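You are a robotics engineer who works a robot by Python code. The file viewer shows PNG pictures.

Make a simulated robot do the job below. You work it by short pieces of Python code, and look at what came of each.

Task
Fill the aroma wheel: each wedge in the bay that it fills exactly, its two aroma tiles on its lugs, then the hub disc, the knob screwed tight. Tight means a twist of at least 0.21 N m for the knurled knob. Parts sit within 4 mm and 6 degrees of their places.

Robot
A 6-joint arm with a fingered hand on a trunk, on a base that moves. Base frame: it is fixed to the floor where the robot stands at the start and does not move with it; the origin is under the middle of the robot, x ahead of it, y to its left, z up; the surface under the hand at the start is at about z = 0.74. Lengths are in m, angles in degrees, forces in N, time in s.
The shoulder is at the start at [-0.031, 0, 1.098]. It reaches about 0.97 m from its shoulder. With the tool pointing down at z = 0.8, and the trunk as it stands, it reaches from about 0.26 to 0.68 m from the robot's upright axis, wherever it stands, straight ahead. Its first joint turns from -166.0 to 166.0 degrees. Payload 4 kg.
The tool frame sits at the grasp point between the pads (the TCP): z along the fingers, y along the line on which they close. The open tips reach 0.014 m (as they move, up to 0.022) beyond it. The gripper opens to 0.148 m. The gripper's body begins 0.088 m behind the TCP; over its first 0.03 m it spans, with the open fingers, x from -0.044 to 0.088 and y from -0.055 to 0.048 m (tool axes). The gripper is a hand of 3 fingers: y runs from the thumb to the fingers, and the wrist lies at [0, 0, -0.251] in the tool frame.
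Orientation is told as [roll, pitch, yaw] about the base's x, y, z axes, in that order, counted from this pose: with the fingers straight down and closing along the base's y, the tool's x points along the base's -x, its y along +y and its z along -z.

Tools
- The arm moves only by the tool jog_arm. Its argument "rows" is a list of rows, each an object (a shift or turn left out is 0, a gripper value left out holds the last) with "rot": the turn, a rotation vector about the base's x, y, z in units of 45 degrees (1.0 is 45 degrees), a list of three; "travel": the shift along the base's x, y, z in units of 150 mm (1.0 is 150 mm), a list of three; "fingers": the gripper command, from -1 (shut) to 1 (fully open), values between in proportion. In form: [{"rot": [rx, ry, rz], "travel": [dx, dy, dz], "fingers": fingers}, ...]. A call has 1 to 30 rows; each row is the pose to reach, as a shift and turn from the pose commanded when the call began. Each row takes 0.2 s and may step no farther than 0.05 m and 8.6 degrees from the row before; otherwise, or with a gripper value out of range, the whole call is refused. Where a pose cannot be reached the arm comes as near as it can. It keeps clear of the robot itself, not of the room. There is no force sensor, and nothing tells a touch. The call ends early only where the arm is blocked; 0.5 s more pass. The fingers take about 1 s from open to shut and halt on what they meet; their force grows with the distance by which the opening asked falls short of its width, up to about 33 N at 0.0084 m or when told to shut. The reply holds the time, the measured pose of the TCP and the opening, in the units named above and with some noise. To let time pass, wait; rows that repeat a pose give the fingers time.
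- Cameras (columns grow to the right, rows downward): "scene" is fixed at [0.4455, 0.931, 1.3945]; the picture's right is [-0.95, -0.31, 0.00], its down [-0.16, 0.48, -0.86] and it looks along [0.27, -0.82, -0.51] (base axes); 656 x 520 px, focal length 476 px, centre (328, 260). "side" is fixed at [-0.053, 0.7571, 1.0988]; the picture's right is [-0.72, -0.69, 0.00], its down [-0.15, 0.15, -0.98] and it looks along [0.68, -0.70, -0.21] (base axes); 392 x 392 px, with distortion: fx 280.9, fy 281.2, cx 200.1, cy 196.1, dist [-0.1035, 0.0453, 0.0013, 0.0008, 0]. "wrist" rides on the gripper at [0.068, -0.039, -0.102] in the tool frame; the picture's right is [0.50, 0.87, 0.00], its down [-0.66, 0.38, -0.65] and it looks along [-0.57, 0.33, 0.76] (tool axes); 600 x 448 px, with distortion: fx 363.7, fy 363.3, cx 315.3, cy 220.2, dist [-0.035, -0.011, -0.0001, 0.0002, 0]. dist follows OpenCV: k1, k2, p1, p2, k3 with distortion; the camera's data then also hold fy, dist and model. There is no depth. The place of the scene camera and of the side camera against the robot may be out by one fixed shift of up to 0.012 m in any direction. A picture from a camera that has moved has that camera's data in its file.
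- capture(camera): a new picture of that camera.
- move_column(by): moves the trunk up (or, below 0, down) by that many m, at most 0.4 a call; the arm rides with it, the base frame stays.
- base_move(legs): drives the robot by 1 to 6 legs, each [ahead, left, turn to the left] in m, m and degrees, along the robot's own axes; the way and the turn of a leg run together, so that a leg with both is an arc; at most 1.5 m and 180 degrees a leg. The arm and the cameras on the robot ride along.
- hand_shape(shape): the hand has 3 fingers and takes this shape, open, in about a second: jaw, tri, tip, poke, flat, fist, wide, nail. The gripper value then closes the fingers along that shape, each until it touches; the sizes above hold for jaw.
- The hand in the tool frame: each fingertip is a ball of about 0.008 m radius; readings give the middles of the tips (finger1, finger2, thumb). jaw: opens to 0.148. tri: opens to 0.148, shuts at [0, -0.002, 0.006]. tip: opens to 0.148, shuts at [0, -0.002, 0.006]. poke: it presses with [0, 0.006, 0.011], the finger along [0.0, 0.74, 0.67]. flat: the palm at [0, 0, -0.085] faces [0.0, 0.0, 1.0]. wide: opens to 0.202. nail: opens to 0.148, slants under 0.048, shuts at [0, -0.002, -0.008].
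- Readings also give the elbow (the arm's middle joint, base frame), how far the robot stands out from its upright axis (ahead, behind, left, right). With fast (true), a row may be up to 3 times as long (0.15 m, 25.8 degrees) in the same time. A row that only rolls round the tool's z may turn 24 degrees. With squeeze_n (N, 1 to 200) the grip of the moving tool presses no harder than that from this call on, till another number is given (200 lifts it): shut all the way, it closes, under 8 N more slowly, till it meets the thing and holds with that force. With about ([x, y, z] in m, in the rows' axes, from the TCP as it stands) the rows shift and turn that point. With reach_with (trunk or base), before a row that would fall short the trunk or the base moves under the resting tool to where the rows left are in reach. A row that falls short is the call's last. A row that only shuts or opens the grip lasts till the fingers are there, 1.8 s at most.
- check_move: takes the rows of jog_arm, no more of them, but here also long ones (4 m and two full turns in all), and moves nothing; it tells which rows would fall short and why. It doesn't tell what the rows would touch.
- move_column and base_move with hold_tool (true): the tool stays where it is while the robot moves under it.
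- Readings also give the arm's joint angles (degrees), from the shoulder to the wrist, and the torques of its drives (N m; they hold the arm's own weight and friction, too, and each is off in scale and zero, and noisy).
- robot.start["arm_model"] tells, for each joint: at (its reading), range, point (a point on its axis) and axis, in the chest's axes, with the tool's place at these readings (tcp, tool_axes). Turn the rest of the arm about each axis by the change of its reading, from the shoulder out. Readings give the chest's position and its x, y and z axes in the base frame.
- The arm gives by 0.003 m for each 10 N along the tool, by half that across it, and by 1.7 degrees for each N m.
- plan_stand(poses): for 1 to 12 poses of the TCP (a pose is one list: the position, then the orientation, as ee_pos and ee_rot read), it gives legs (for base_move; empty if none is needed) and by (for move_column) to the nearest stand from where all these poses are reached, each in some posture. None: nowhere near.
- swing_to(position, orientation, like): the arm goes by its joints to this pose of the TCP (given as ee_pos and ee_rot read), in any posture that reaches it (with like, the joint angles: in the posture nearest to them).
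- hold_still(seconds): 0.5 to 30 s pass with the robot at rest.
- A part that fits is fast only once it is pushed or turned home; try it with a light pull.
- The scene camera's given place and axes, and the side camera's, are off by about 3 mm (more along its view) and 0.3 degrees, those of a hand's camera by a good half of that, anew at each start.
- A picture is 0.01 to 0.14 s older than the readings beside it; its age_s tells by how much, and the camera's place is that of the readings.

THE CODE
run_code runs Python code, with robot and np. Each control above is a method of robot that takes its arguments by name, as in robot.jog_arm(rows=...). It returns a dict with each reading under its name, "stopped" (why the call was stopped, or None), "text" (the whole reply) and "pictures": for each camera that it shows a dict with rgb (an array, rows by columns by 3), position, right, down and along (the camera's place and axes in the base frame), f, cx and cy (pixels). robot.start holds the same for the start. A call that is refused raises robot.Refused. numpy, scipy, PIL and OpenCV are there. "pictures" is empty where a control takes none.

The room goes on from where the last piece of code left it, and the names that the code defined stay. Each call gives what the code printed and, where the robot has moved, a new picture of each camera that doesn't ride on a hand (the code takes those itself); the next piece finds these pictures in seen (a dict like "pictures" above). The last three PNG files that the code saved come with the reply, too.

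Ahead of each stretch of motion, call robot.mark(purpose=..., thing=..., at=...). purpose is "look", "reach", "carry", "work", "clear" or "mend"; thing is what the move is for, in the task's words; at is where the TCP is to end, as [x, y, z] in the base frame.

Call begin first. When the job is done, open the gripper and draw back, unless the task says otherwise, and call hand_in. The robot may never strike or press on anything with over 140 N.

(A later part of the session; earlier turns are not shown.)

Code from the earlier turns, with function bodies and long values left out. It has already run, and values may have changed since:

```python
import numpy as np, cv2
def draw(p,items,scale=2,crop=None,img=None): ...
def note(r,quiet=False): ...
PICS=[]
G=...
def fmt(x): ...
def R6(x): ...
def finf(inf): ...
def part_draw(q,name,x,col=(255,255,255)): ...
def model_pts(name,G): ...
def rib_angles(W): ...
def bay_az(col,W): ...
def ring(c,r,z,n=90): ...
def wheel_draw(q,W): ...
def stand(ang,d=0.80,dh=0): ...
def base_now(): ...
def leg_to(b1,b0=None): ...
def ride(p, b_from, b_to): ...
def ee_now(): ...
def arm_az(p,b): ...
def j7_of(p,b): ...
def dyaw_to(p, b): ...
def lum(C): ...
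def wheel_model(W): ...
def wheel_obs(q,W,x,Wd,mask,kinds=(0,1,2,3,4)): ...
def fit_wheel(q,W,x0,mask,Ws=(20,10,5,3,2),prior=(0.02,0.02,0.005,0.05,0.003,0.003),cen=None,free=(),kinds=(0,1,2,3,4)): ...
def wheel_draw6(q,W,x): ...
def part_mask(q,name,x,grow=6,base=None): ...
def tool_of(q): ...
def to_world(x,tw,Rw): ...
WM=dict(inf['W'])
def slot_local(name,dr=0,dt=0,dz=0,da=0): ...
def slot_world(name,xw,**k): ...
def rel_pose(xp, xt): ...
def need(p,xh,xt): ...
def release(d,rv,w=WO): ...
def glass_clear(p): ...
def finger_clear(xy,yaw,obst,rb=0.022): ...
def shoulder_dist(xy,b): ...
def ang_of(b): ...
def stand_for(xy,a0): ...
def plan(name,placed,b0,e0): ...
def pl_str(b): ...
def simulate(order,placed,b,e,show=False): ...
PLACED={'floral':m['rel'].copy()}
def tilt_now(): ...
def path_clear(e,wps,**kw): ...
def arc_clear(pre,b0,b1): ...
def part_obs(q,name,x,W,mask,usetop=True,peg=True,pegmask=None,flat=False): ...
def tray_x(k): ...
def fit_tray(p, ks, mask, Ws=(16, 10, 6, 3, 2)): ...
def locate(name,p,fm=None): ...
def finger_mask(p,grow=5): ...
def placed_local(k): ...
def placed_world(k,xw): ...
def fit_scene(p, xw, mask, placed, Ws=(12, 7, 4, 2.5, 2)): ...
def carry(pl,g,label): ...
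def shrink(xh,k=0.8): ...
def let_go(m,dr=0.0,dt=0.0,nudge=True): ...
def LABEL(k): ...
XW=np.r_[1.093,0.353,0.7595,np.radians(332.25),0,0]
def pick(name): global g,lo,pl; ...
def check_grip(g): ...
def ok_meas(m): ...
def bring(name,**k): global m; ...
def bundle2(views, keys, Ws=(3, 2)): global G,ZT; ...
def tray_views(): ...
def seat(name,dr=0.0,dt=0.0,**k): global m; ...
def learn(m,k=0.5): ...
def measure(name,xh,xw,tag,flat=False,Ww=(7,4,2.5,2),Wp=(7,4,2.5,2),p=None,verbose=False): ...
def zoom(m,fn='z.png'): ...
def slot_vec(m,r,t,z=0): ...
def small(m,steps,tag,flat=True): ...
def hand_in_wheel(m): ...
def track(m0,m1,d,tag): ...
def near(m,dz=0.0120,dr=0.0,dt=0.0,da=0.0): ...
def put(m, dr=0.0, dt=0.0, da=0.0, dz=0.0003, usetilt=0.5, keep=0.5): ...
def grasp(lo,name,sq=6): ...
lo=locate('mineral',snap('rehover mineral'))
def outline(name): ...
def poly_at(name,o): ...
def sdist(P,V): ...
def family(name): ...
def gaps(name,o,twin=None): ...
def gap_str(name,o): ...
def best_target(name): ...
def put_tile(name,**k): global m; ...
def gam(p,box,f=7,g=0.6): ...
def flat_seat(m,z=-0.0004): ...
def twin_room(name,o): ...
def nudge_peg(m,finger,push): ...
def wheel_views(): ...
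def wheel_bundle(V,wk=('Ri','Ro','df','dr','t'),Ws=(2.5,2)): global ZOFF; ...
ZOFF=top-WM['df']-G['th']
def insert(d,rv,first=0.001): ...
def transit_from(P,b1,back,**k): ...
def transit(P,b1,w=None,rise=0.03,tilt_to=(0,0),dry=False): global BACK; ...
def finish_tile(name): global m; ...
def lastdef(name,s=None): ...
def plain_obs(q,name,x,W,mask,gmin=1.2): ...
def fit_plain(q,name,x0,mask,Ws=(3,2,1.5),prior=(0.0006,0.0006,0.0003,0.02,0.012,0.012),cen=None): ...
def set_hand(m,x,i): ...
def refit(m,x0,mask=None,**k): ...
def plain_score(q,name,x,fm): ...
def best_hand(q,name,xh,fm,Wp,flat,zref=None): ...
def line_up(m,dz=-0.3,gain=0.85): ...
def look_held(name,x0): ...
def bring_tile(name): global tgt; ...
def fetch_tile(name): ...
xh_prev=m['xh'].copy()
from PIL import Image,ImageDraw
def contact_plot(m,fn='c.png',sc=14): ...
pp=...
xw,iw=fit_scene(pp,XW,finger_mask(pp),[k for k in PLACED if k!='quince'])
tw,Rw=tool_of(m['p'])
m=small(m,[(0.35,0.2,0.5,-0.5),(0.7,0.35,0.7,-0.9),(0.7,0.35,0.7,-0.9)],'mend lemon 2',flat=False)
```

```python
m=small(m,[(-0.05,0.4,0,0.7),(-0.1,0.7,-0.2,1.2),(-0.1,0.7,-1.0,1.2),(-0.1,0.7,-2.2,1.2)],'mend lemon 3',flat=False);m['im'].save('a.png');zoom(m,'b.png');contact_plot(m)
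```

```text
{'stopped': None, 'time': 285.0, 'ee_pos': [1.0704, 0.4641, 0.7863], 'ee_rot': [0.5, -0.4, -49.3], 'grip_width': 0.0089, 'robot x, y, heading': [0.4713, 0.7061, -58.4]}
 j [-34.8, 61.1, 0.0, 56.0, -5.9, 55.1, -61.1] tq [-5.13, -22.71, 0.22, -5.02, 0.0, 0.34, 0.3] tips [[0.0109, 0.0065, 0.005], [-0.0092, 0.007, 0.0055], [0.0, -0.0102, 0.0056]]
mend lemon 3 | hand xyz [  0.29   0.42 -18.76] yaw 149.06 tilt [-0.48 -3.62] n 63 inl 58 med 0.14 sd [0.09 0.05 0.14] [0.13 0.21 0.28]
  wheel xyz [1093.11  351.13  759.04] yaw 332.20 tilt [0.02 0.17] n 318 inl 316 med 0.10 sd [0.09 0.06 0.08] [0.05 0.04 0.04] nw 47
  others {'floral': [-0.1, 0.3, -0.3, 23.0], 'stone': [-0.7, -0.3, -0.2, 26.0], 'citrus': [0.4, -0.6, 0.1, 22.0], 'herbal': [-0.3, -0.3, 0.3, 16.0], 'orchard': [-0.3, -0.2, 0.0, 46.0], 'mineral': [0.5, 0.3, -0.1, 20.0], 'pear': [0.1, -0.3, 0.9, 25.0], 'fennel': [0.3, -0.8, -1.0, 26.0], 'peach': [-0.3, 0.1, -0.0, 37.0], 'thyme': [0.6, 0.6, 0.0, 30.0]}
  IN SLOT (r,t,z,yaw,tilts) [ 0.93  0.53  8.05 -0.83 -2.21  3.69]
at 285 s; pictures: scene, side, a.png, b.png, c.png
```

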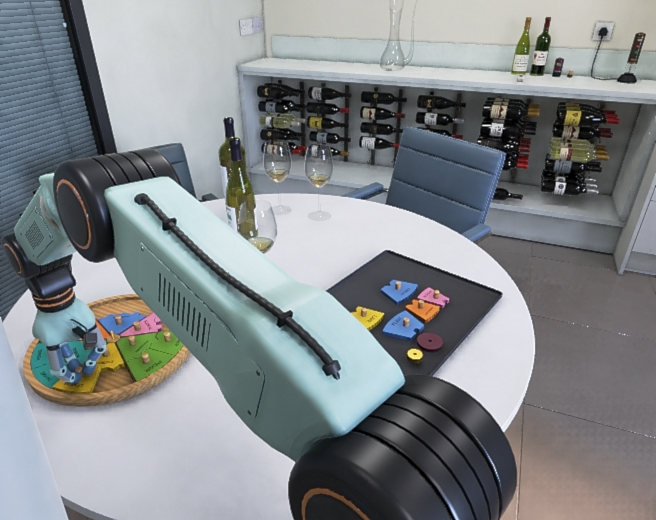

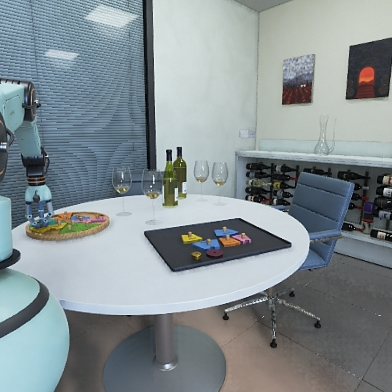

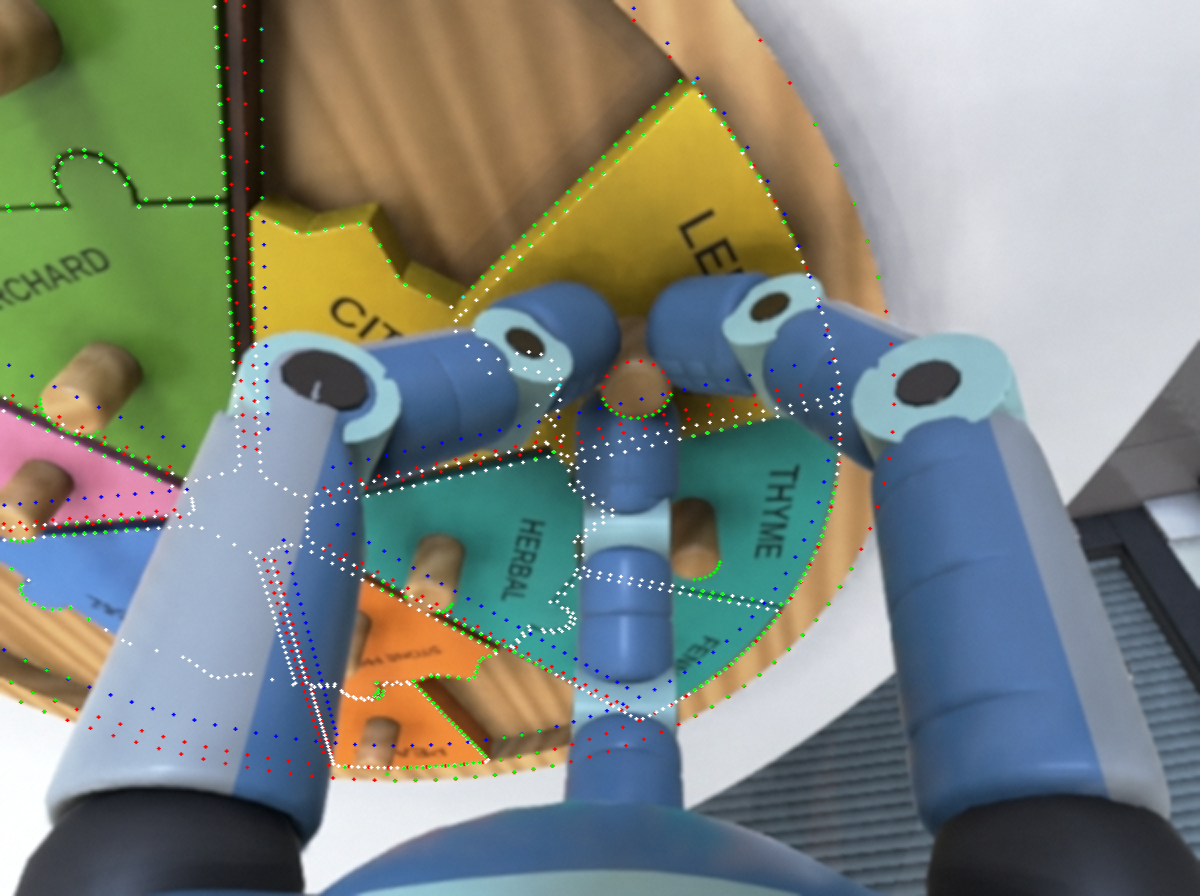

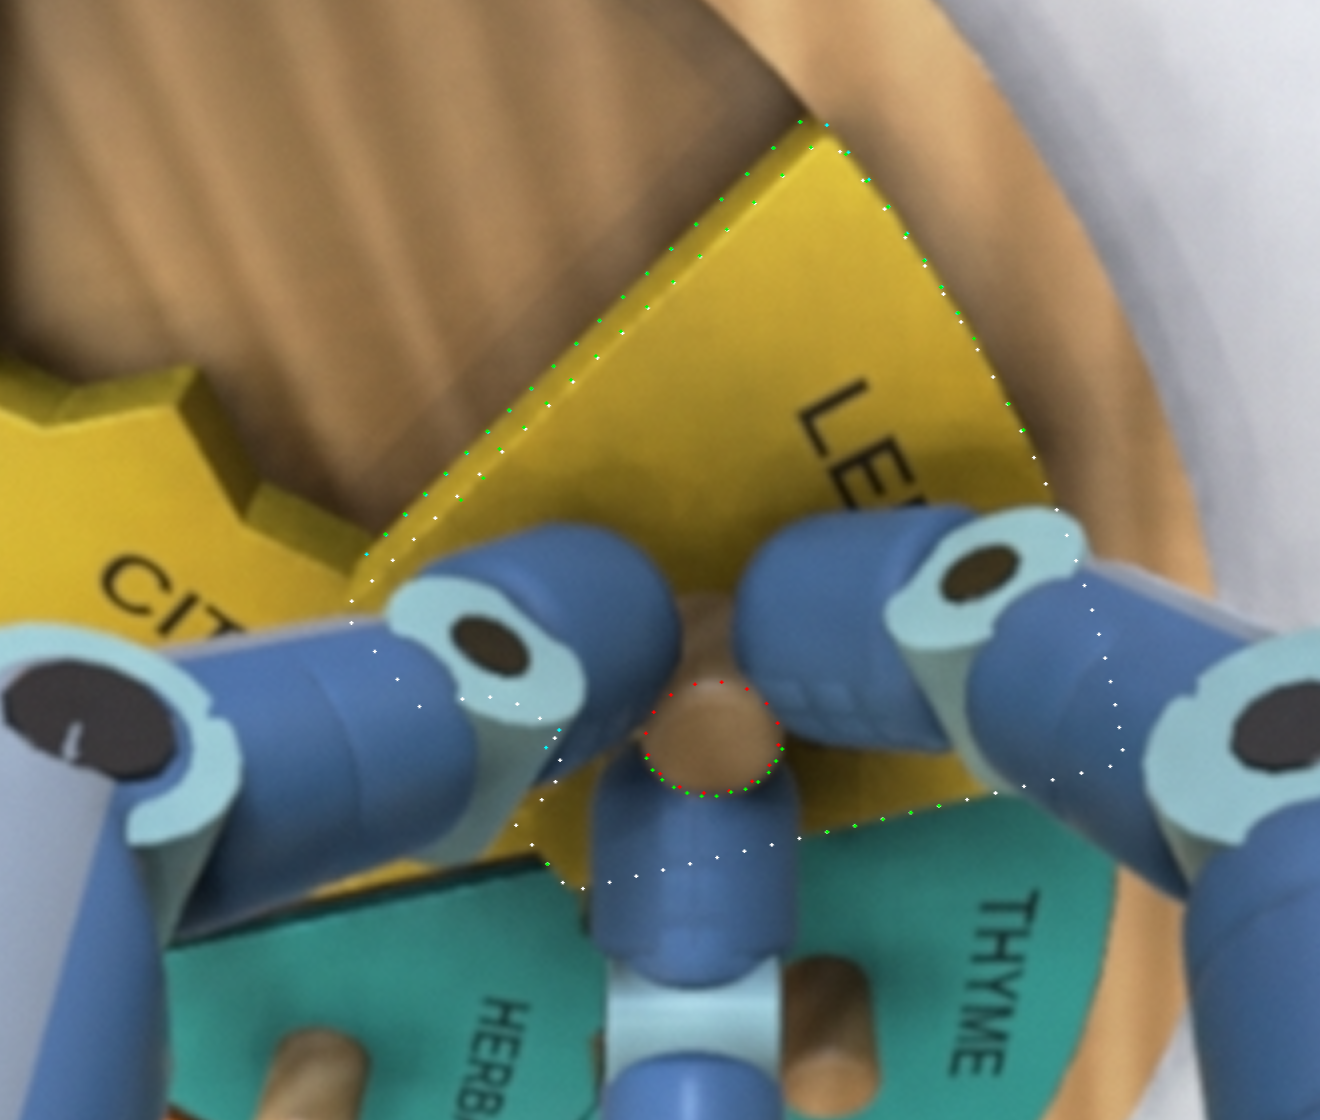

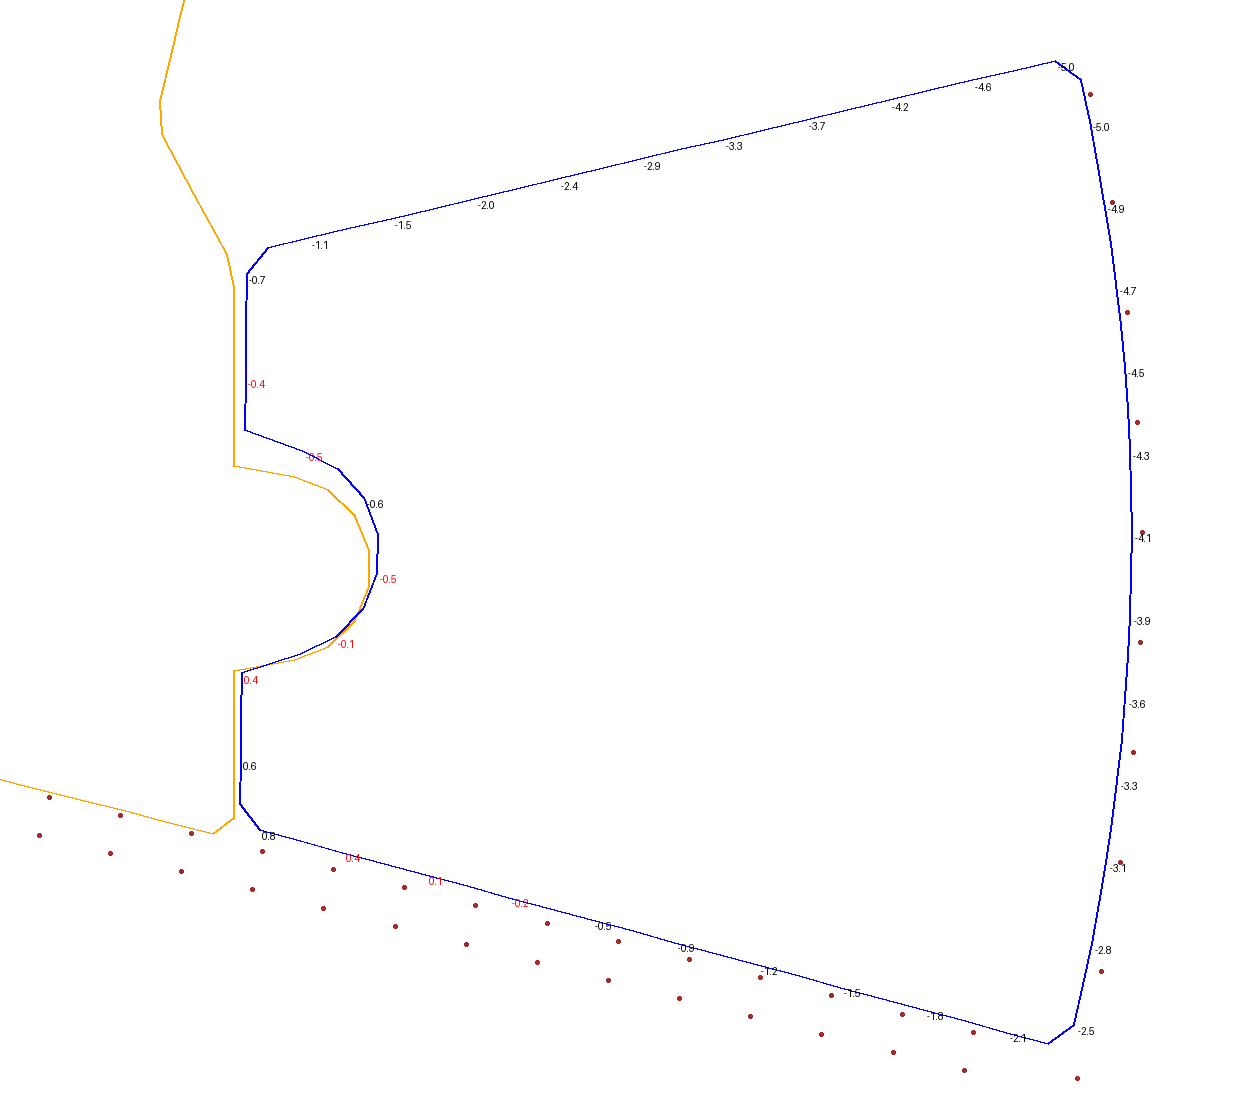

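```python
m=small(m,[(-0.2,-0.4,0.3,0.2),(-0.3,-0.65,0.2,0.3),(-0.3,-0.65,-0.6,0.3),(-0.35,-0.65,-1.8,0.3),(-0.4,-0.7,-3.2,0.3)],'mend lemon 4',flat=False);m['im'].save('a.png');zoom(m,'b.png');contact_plot(m)
```

```text
{'stopped': None, 'time': 286.2, 'ee_pos': [1.0704, 0.4631, 0.7839], 'ee_rot': [0.5, -0.2, -49.0], 'grip_width': 0.0089, 'robot x, y, heading': [0.4712, 0.7061, -58.4]}
 j [-34.7, 61.8, 0.0, 55.0, -5.6, 55.6, -61.8] tq [-4.43, -22.92, 0.25, -5.6, 0.01, 0.06, 0.35] tips [[0.0109, 0.0065, 0.005], [-0.0092, 0.007, 0.0055], [0.0, -0.0102, 0.0056]]
mend lemon 4 | hand xyz [ -0.01   0.37 -18.76] yaw 149.24 tilt [-0.57 -1.88] n 56 inl 53 med 0.13 sd [0.14 0.05 0.17] [0.13 0.2  0.24]
  wheel xyz [1094.15  351.9   760.43] yaw 332.24 tilt [0.18 0.19] n 320 inl 316 med 0.09 sd [0.09 0.05 0.07] [0.05 0.04 0.04] nw 48
  others {'floral': [-0.3, 0.3, -0.3, 22.0], 'stone': [-0.7, -0.3, -0.1, 24.0], 'citrus': [0.4, -0.6, 0.1, 22.0], 'herbal': [-0.3, -0.1, 0.3, 22.0], 'orchard': [-0.2, -0.2, 0.0, 44.0], 'mineral': [0.5, 0.4, -0.1, 20.0], 'pear': [0.1, -0.2, 0.9, 24.0], 'fennel': [0.5, -0.6, 0.0, 29.0], 'peach': [-0.3, 0.2, -0.1, 36.0], 'thyme': [0.7, 0.8, -0.1, 29.0]}
  IN SLOT (r,t,z,yaw,tilts) [ 1.05 -0.17  5.04 -0.16 -1.25  1.99]
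at 286 s; pictures: scene, side, a.png, b.png, c.png
```

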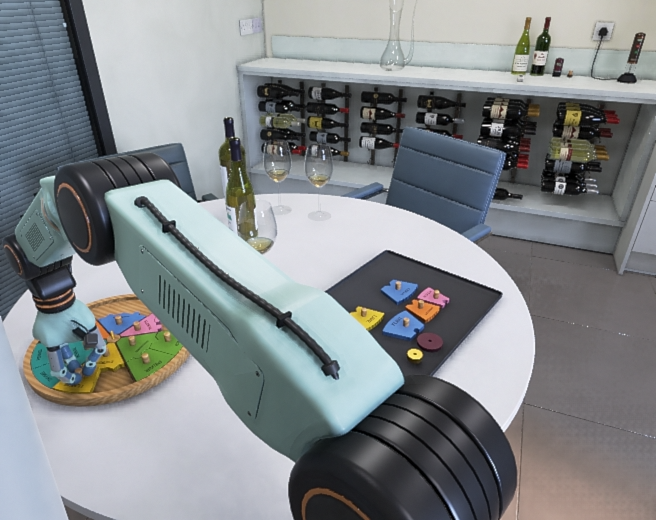

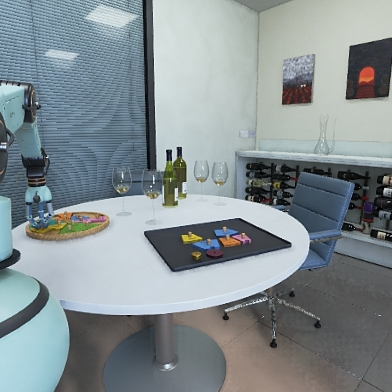

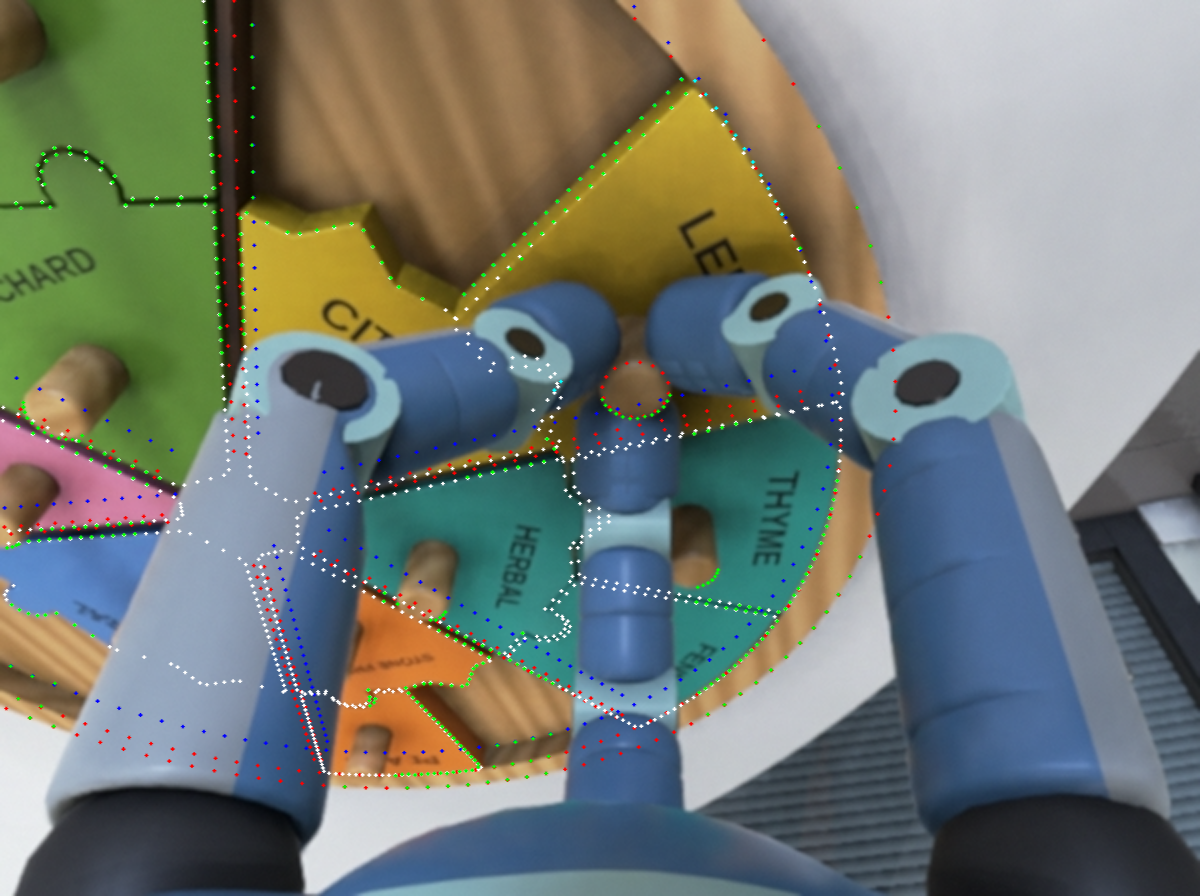

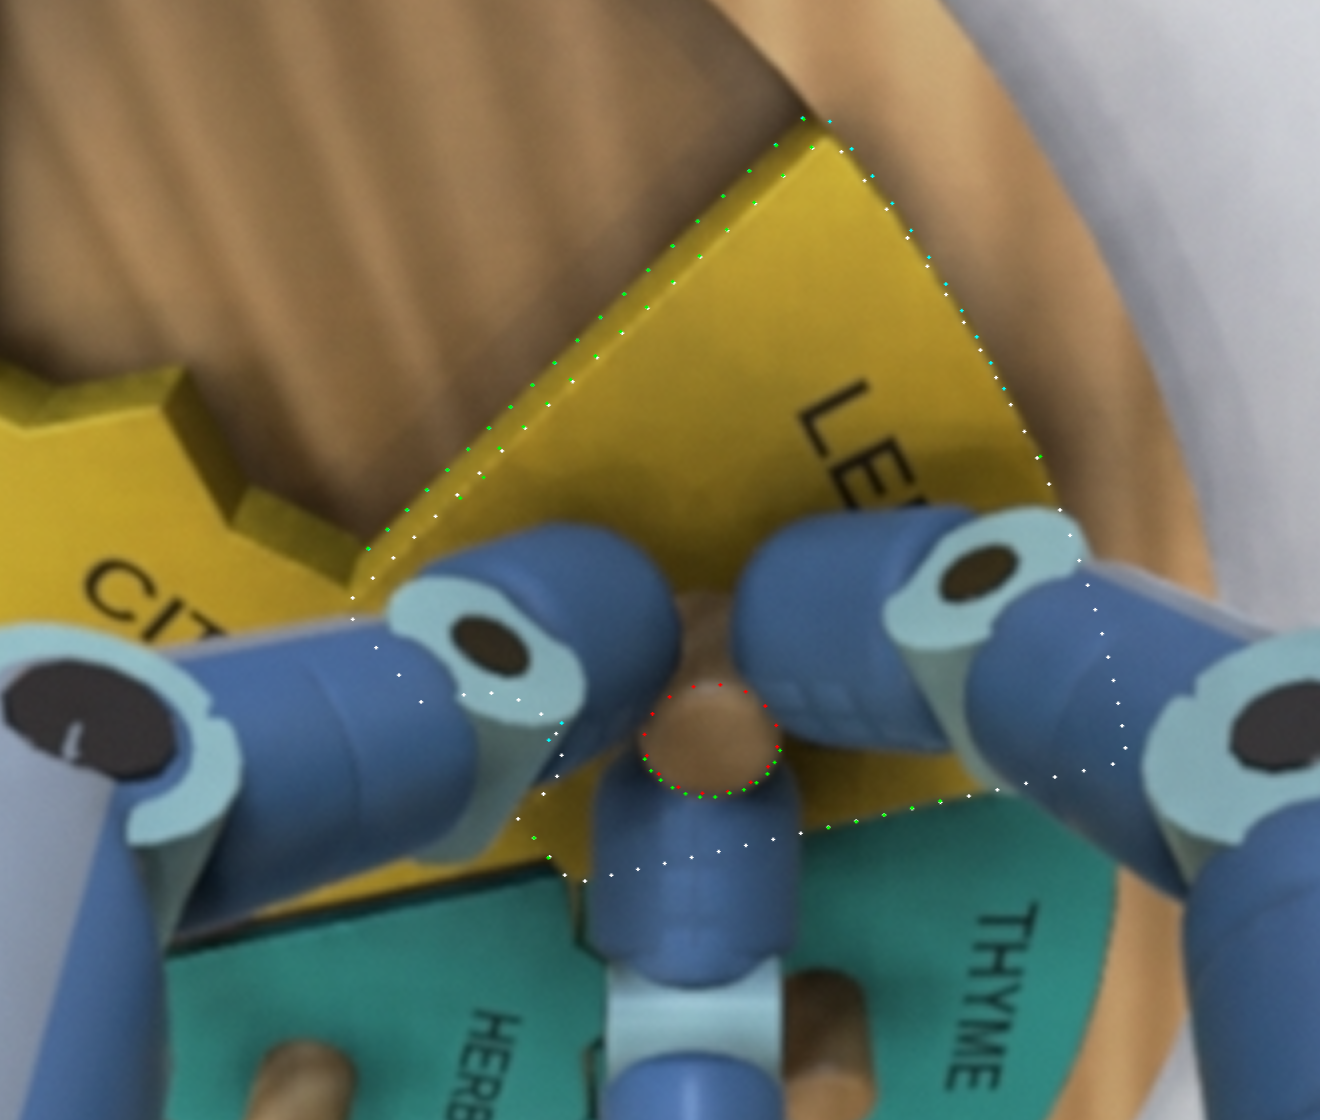

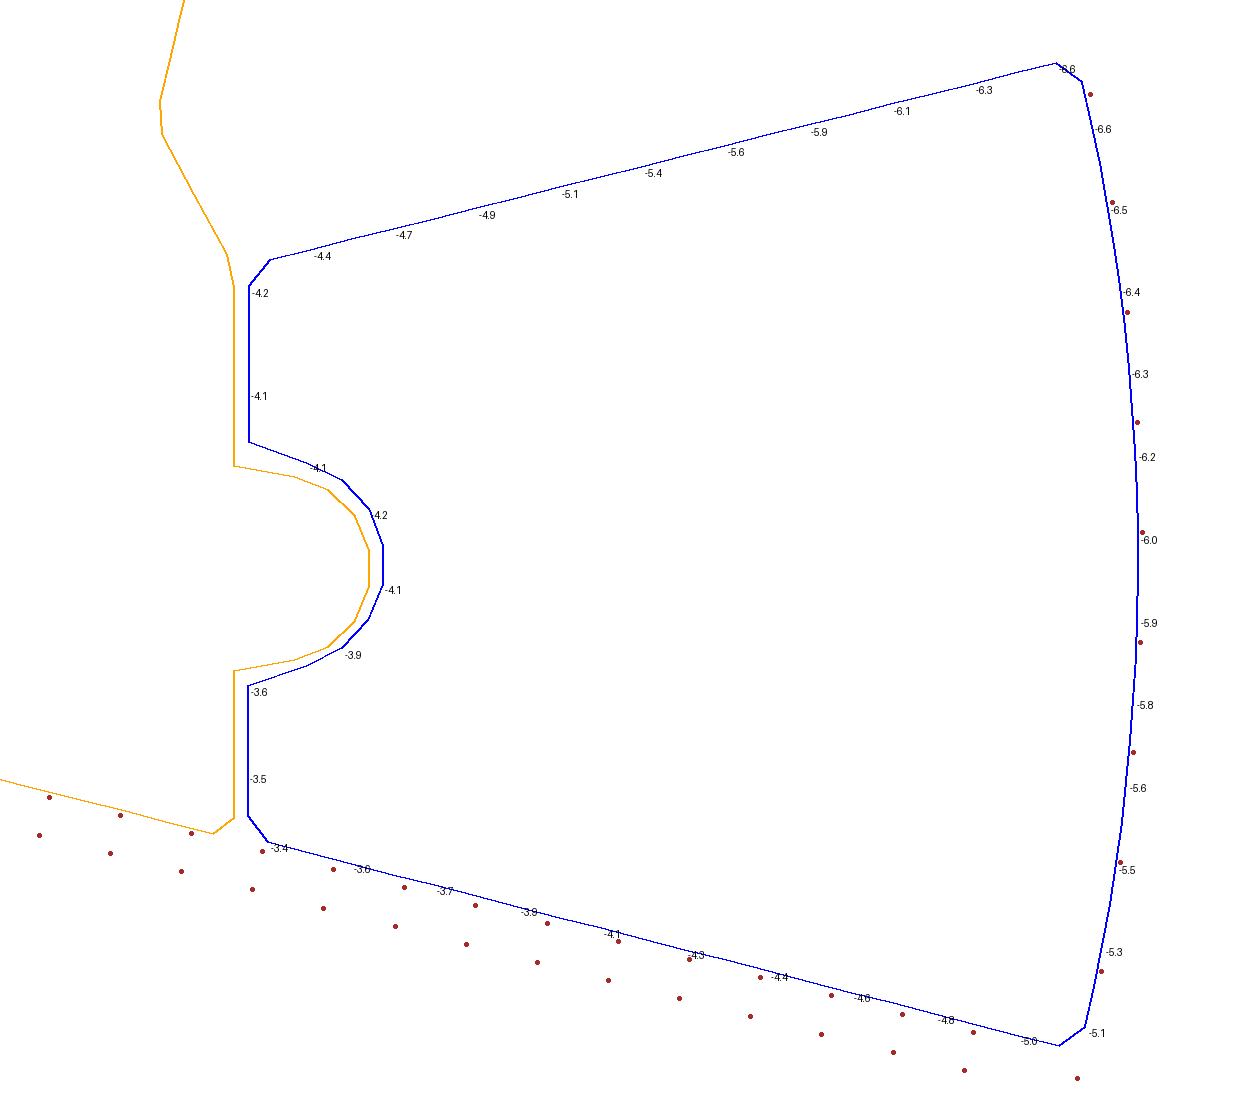

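```python
m=small(m,[(-0.2,-0.15,-1.5),(-0.45,-0.35,-3.4),(-0.6,-0.5,-4.8),(-0.6,-0.5,-5.0)],'in lemon',flat=True);m['im'].save('a.png')
rel=m['rel'];assert rel[2]<1.5 and np.linalg.norm(rel[4:])<3
tgt=np.array([0.43,-0.5,-0.08]);finish_tile('lemon')
```

```text
{'stopped': None, 'time': 287.3, 'ee_pos': [1.0704, 0.4628, 0.777], 'ee_rot': [0.5, -0.2, -49.0], 'grip_width': 0.009, 'robot x, y, heading': [0.4712, 0.7061, -58.4]}
 j [-34.6, 62.5, 0.0, 54.5, -5.6, 55.4, -61.9] tq [-3.82, -22.43, 0.23, -5.24, -0.01, 0.08, 0.27] tips [[0.0109, 0.0065, 0.005], [-0.0092, 0.007, 0.0055], [0.0, -0.0102, 0.0056]]
in lemon | hand xyz [ -0.22   0.39 -18.81] yaw 149.22 tilt [-0.49  0.36] n 41 inl 41 med 0.11 sd [0.11 0.09 0.18] [0.15 0.2  0.25]
  wheel xyz [1092.82  350.82  759.85] yaw 332.11 tilt [0.08 0.23] n 337 inl 334 med 0.10 sd [0.08 0.05 0.06] [0.04 0.03 0.03] nw 46
  others {'floral': [-0.2, 0.3, -0.3, 17.0], 'stone': [-0.7, -0.3, -0.1, 23.0], 'citrus': [0.4, -0.6, 0.1, 32.0], 'herbal': [-0.4, -0.1, 0.4, 28.0], 'orchard': [-0.2, -0.2, 0.0, 43.0], 'mineral': [0.5, 0.3, -0.1, 19.0], 'pear': [0.1, -0.3, 0.9, 23.0], 'fennel': [0.3, -0.6, -0.6, 29.0], 'peach': [-0.3, 0.1, -0.0, 40.0], 'thyme': [0.6, 0.6, 0.0, 37.0]}
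  IN SLOT (r,t,z,yaw,tilts) [ 0.81 -0.25 -0.06 -0.18 -0.18 -0.03]
room for twin 0.71 of 0.73
let go [ 0.31 -0.33  0.  ] [0. 0. 0.]
{'stopped': None, 'time': 288.8, 'ee_pos': [1.0713, 0.4631, 0.777], 'ee_rot': [0.5, -0.2, -49.0], 'grip_width': 0.0293, 'robot x, y, heading': [0.4712, 0.7061, -58.4]}
 j [-34.6, 62.5, 0.0, 54.6, -5.6, 55.4, -61.8] tq [-4.21, -23.13, 0.45, -6.26, -0.05, -0.06, 0.26] tips [[0.0153, 0.008, 0.0034], [-0.0144, 0.0087, 0.0037], [0.0, -0.0196, 0.0043]]
released lemon | hand xyz [ -0.17   0.69 -18.59] yaw 149.41 tilt [-0.4   0.46] n 45 inl 43 med 0.16 sd [0.11 0.09 0.18] [0.15 0.16 0.25]
  wheel xyz [1092.89  350.53  758.84] yaw 332.18 tilt [0.08 0.2 ] n 323 inl 319 med 0.09 sd [0.09 0.07 0.07] [0.04 0.03 0.03] nw 42
  others {'floral': [-0.1, 0.4, -0.3, 8.0], 'stone': [-0.8, -0.3, -0.2, 30.0], 'citrus': [0.3, -0.7, 0.1, 31.0], 'herbal': [-0.3, -0.2, 0.4, 34.0], 'orchard': [-0.3, -0.3, 0.0, 34.0], 'mineral': [0.4, 0.2, -0.1, 12.0], 'pear': [0.0, -0.3, 0.9, 24.0], 'fennel': [0.3, -0.6, -0.1, 27.0], 'peach': [-0.3, 0.2, 0.0, 43.0], 'thyme': [0.6, 0.6, -0.1, 38.0]}
  IN SLOT (r,t,z,yaw,tilts) [ 0.86 -0.31 -0.1  -0.02 -0.18 -0.13]
SEATED lemon [ 0.85 -0.33 -0.1  -0.05 -0.   -0.  ] n 45 inl 43 med 0.17 sd [0.06 0.05 0.02] [0.14 0.02 0.02] {'wedge': 0.66, 'rib': 0.71, 'rim': 0.11}
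room for twin 0.79
at 289 s; pictures: scene, side, a.png
```

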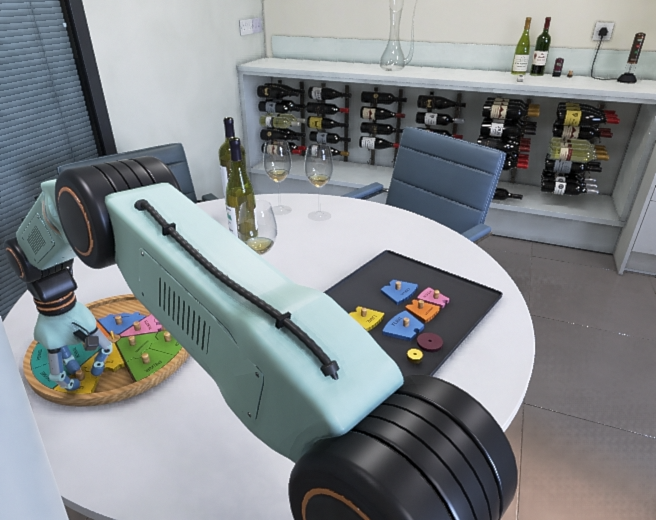

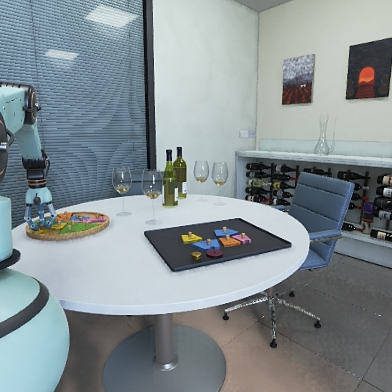

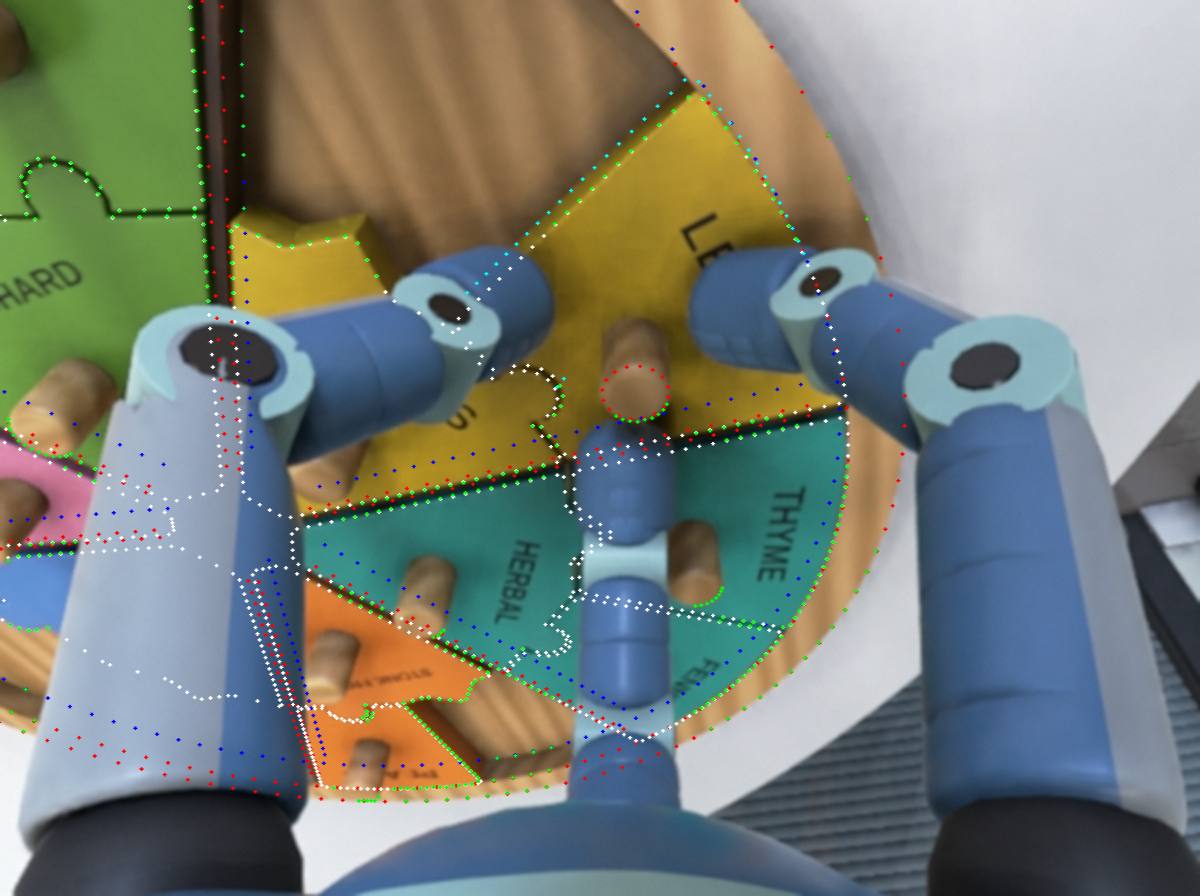

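```python
code='''
def shrink_cmd(e):
    # the arm overshoots small moves by about 0.4 mm
    L=np.linalg.norm(e);return e*(max(0.55*L,L-0.42)/L if L>1e-6 else 0)
def line_up(m,dz=-0.4):
    e=shrink_cmd(np.array(tgt[:2])-m['rel'][:2]);ya=(tgt[2]-m['rel'][3]);ya=ya*0.9*(abs(ya)>0.25)
    m1=small(m,[(e[0]*0.7,e[1]*0.7,dz*0.5,ya*0.7),(e[0],e[1],dz,ya)],'lined '+m['name'],flat=False);print('raw',fmt(m1['xh']))
    if np.linalg.norm(m1['xh'][4:]-m['xh'][4:])<0.03: set_hand(m1,(m1['xh']+2*m['xh'])/3,m1['ih'])
    print('now',gap_str(m['name'],m1['rel'][[0,1,3]]));return m1
def put(m,dr=0.0,dt=0.0,da=0.0,dz=-0.0002):
    name=m['name'];xt=slot_world(name,m['xw'],dz=ZOFF+dz,dr=dr,dt=dt,da=da)
    d,rv,xp=need(m['p'],m['xh'],xt);rv=np.r_[0,0,0.8*rv[2]*(abs(rv[2])>0.2)]
    e=xt[:3]-xp[:3];e[:2]=shrink_cmd(e[:2]*1000)/1000;print('put',np.round(e*1000,2),np.round(rv,2))
    note(robot.jog_arm(rows=insert(e,rv)));m1=measure(name,m['xh'],m['xw'],'in '+name,flat=True,Wp=(12,7,4,2.5,2));track(m,m1,e,'put');return m1
'''
exec(code);open('mot.py','a').write(code)
fetch_tile('lime')
```

```text
lime     T 122 W 122 yaw -48->-77 j7 -114->-38 turns 1 29 fingers 24.1 glass 154
transit d [-0.446 -0.357  0.053] turn 1 j7 -113 bow 0.00 glass 0.081 arc [1 1]
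{'stopped': None, 'time': 292.4, 'ee_pos': [0.6243, 0.1057, 0.8298], 'ee_rot': [0.0, -0.1, -47.9], 'grip_width': 0.0284, 'robot x, y, heading': [0.4712, 0.7061, -58.4]}
 j [16.5, 51.7, 0.0, 65.5, 3.2, 54.3, -118.5] tq [-1.39, -22.74, 0.23, -5.7, -0.22, -0.11, 0.3] tips [[0.0184, 0.0114, 0.0066], [-0.0188, 0.0107, 0.0064], [-0.001, -0.0221, 0.0058]]
camera off [ 1.1  1.2 -0.  -0.  -4.6 -1.5] med 0.05 n 112
found lime xyz [625.65 106.05 751.39] yaw 158.45 tilt [-0.    0.01] n 68 inl 67 med 0.07 sd [0.07 0.05 0.14] [0.08 0.06 0.06] | off [0. 0. 0.] | move [  1.4  -1.3 -58.7]
{'stopped': None, 'time': 295.0, 'ee_pos': [0.6285, 0.1057, 0.7728], 'ee_rot': [0.2, 0.2, -47.9], 'grip_width': 0.0076, 'robot x, y, heading': [0.4712, 0.7061, -58.4]}
 j [16.0, 57.8, 0.0, 63.3, 3.2, 50.5, -118.2] tq [-0.75, -23.07, 0.41, -5.66, -0.11, -0.08, 0.34] tips [[0.0106, 0.0069, 0.006], [-0.0122, 0.0052, 0.0056], [0.0004, -0.0109, 0.0062]]
held xyz [  0.07   0.01 -21.29] yaw -153.95 tilt [ 0.07 -0.14] n 77 inl 72 med 0.17 sd [0.05 0.04 0.11] [0.11 0.22 0.19]
target [ 0.08 -0.63 -0.05] {'wedge': 0.79, 'rib': 1.47, 'rim': 0.8, 'twin': 0.94}
transit d [0.393 0.336 0.062] turn -29 j7 -43 bow 0.00 glass 0.085 arc [1 1]
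{'stopped': None, 'time': 298.4, 'ee_pos': [1.0204, 0.4428, 0.832], 'ee_rot': [-0.2, -0.2, -77.2], 'grip_width': 0.0087, 'robot x, y, heading': [0.4712, 0.7061, -58.4]}
 j [-31.7, 50.5, 0.0, 69.5, -6.3, 52.7, -35.9] tq [-3.37, -22.3, 0.5, -5.31, -0.08, -0.09, 0.31] tips [[0.011, 0.0063, 0.0047], [-0.0114, 0.0059, 0.0054], [0.0, -0.0084, 0.0056]]
hover lime | hand xyz [  0.36   0.63 -20.83] yaw -153.36 tilt [-1.06  0.52] n 79 inl 70 med 0.31 sd [0.07 0.06 0.16] [0.13 0.23 0.32]
  wheel xyz [1092.02  351.88  760.82] yaw 331.92 tilt [ 0.14 -0.02] n 482 inl 471 med 0.07 sd [0.05 0.06 0.06] [0.04 0.03 0.03] nw 100
  others {'floral': [-0.1, 0.4, -0.3, 48.0], 'stone': [-0.8, -0.3, -0.2, 30.0], 'citrus': [0.5, -0.1, 0.1, 7.0], 'herbal': [-0.5, -0.4, 0.4, 36.0], 'orchard': [-0.2, -0.1, 0.0, 24.0], 'mineral': [0.5, 0.2, -0.1, 30.0], 'pear': [-0.1, -0.2, 0.9, 40.0], 'fennel': [-0.4, -0.5, 0.2, 6.0], 'peach': [-0.2, 0.1, 0.0, 53.0], 'jasmine': [0.3, -0.1, 0.1, 13.0], 'thyme': [0.8, 0.6, -0.0, 29.0], 'quince': [0.4, 1.1, -0.9, 31.0], 'lemon': [-0.5, 2.0, 1.9, 35.0]}
  IN SLOT (r,t,z,yaw,tilts) [ 1.95 -0.56 52.69  0.81  1.04 -0.63]
near [  0.9  -1.4 -40.7] [ 0.2  -0.97 -0.87]
{'stopped': None, 'time': 299.9, 'ee_pos': [1.0203, 0.4384, 0.7927], 'ee_rot': [0.8, -0.1, -78.3], 'grip_width': 0.0084, 'robot x, y, heading': [0.4712, 0.7061, -58.4]}
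 j [-30.9, 54.4, 0.0, 68.7, -5.5, 48.7, -35.9] tq [-3.32, -22.03, 0.06, -5.71, -0.12, -0.11, 0.27] tips [[0.011, 0.0063, 0.0047], [-0.0114, 0.0059, 0.0054], [-0.0005, -0.01, 0.005]]
near lime | hand xyz [  0.43   0.73 -21.25] yaw -153.17 tilt [-0.77 -0.04] n 77 inl 65 med 0.31 sd [0.07 0.06 0.13] [0.13 0.22 0.25]
  wheel xyz [1092.21  351.62  759.74] yaw 332.18 tilt [0.19 0.08] n 458 inl 449 med 0.09 sd [0.05 0.06 0.04] [0.05 0.03 0.03] nw 88
  others {'floral': [0.0, 0.5, -0.3, 43.0], 'stone': [-0.7, -0.3, -0.1, 28.0], 'citrus': [0.4, -0.0, 0.1, 16.0], 'herbal': [-0.4, -0.3, 0.4, 33.0], 'orchard': [-0.3, -0.0, 0.1, 26.0], 'mineral': [0.5, 0.2, -0.1, 25.0], 'pear': [-0.0, -0.1, 0.9, 31.0], 'fennel': [0.7, -0.6, 0.2, 7.0], 'peach': [-0.4, 0.1, -0.0, 60.0], 'jasmine': [0.4, -0.2, 0.1, 13.0], 'thyme': [0.7, 0.7, -0.3, 30.0], 'quince': [0.8, 0.3, 0.4, 29.0], 'lemon': [-0.3, 0.6, 1.4, 29.0]}
  IN SLOT (r,t,z,yaw,tilts) [-2.34 -1.13 12.56 -0.33  0.1   0.38]
  track near cmd(rad,tan) [ 1.43 -0.8 ] err [ 2.37 -0.5   1.17]
target [ 0.08 -0.63 -0.05] {'wedge': 0.79, 'rib': 1.47, 'rim': 0.8, 'twin': 0.94} now {'wedge': -1.64, 'rib': 1.25, 'rim': 3.14, 'twin': -0.33}
at 300 s; pictures: scene, side, a.png, b.png, c.png
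```

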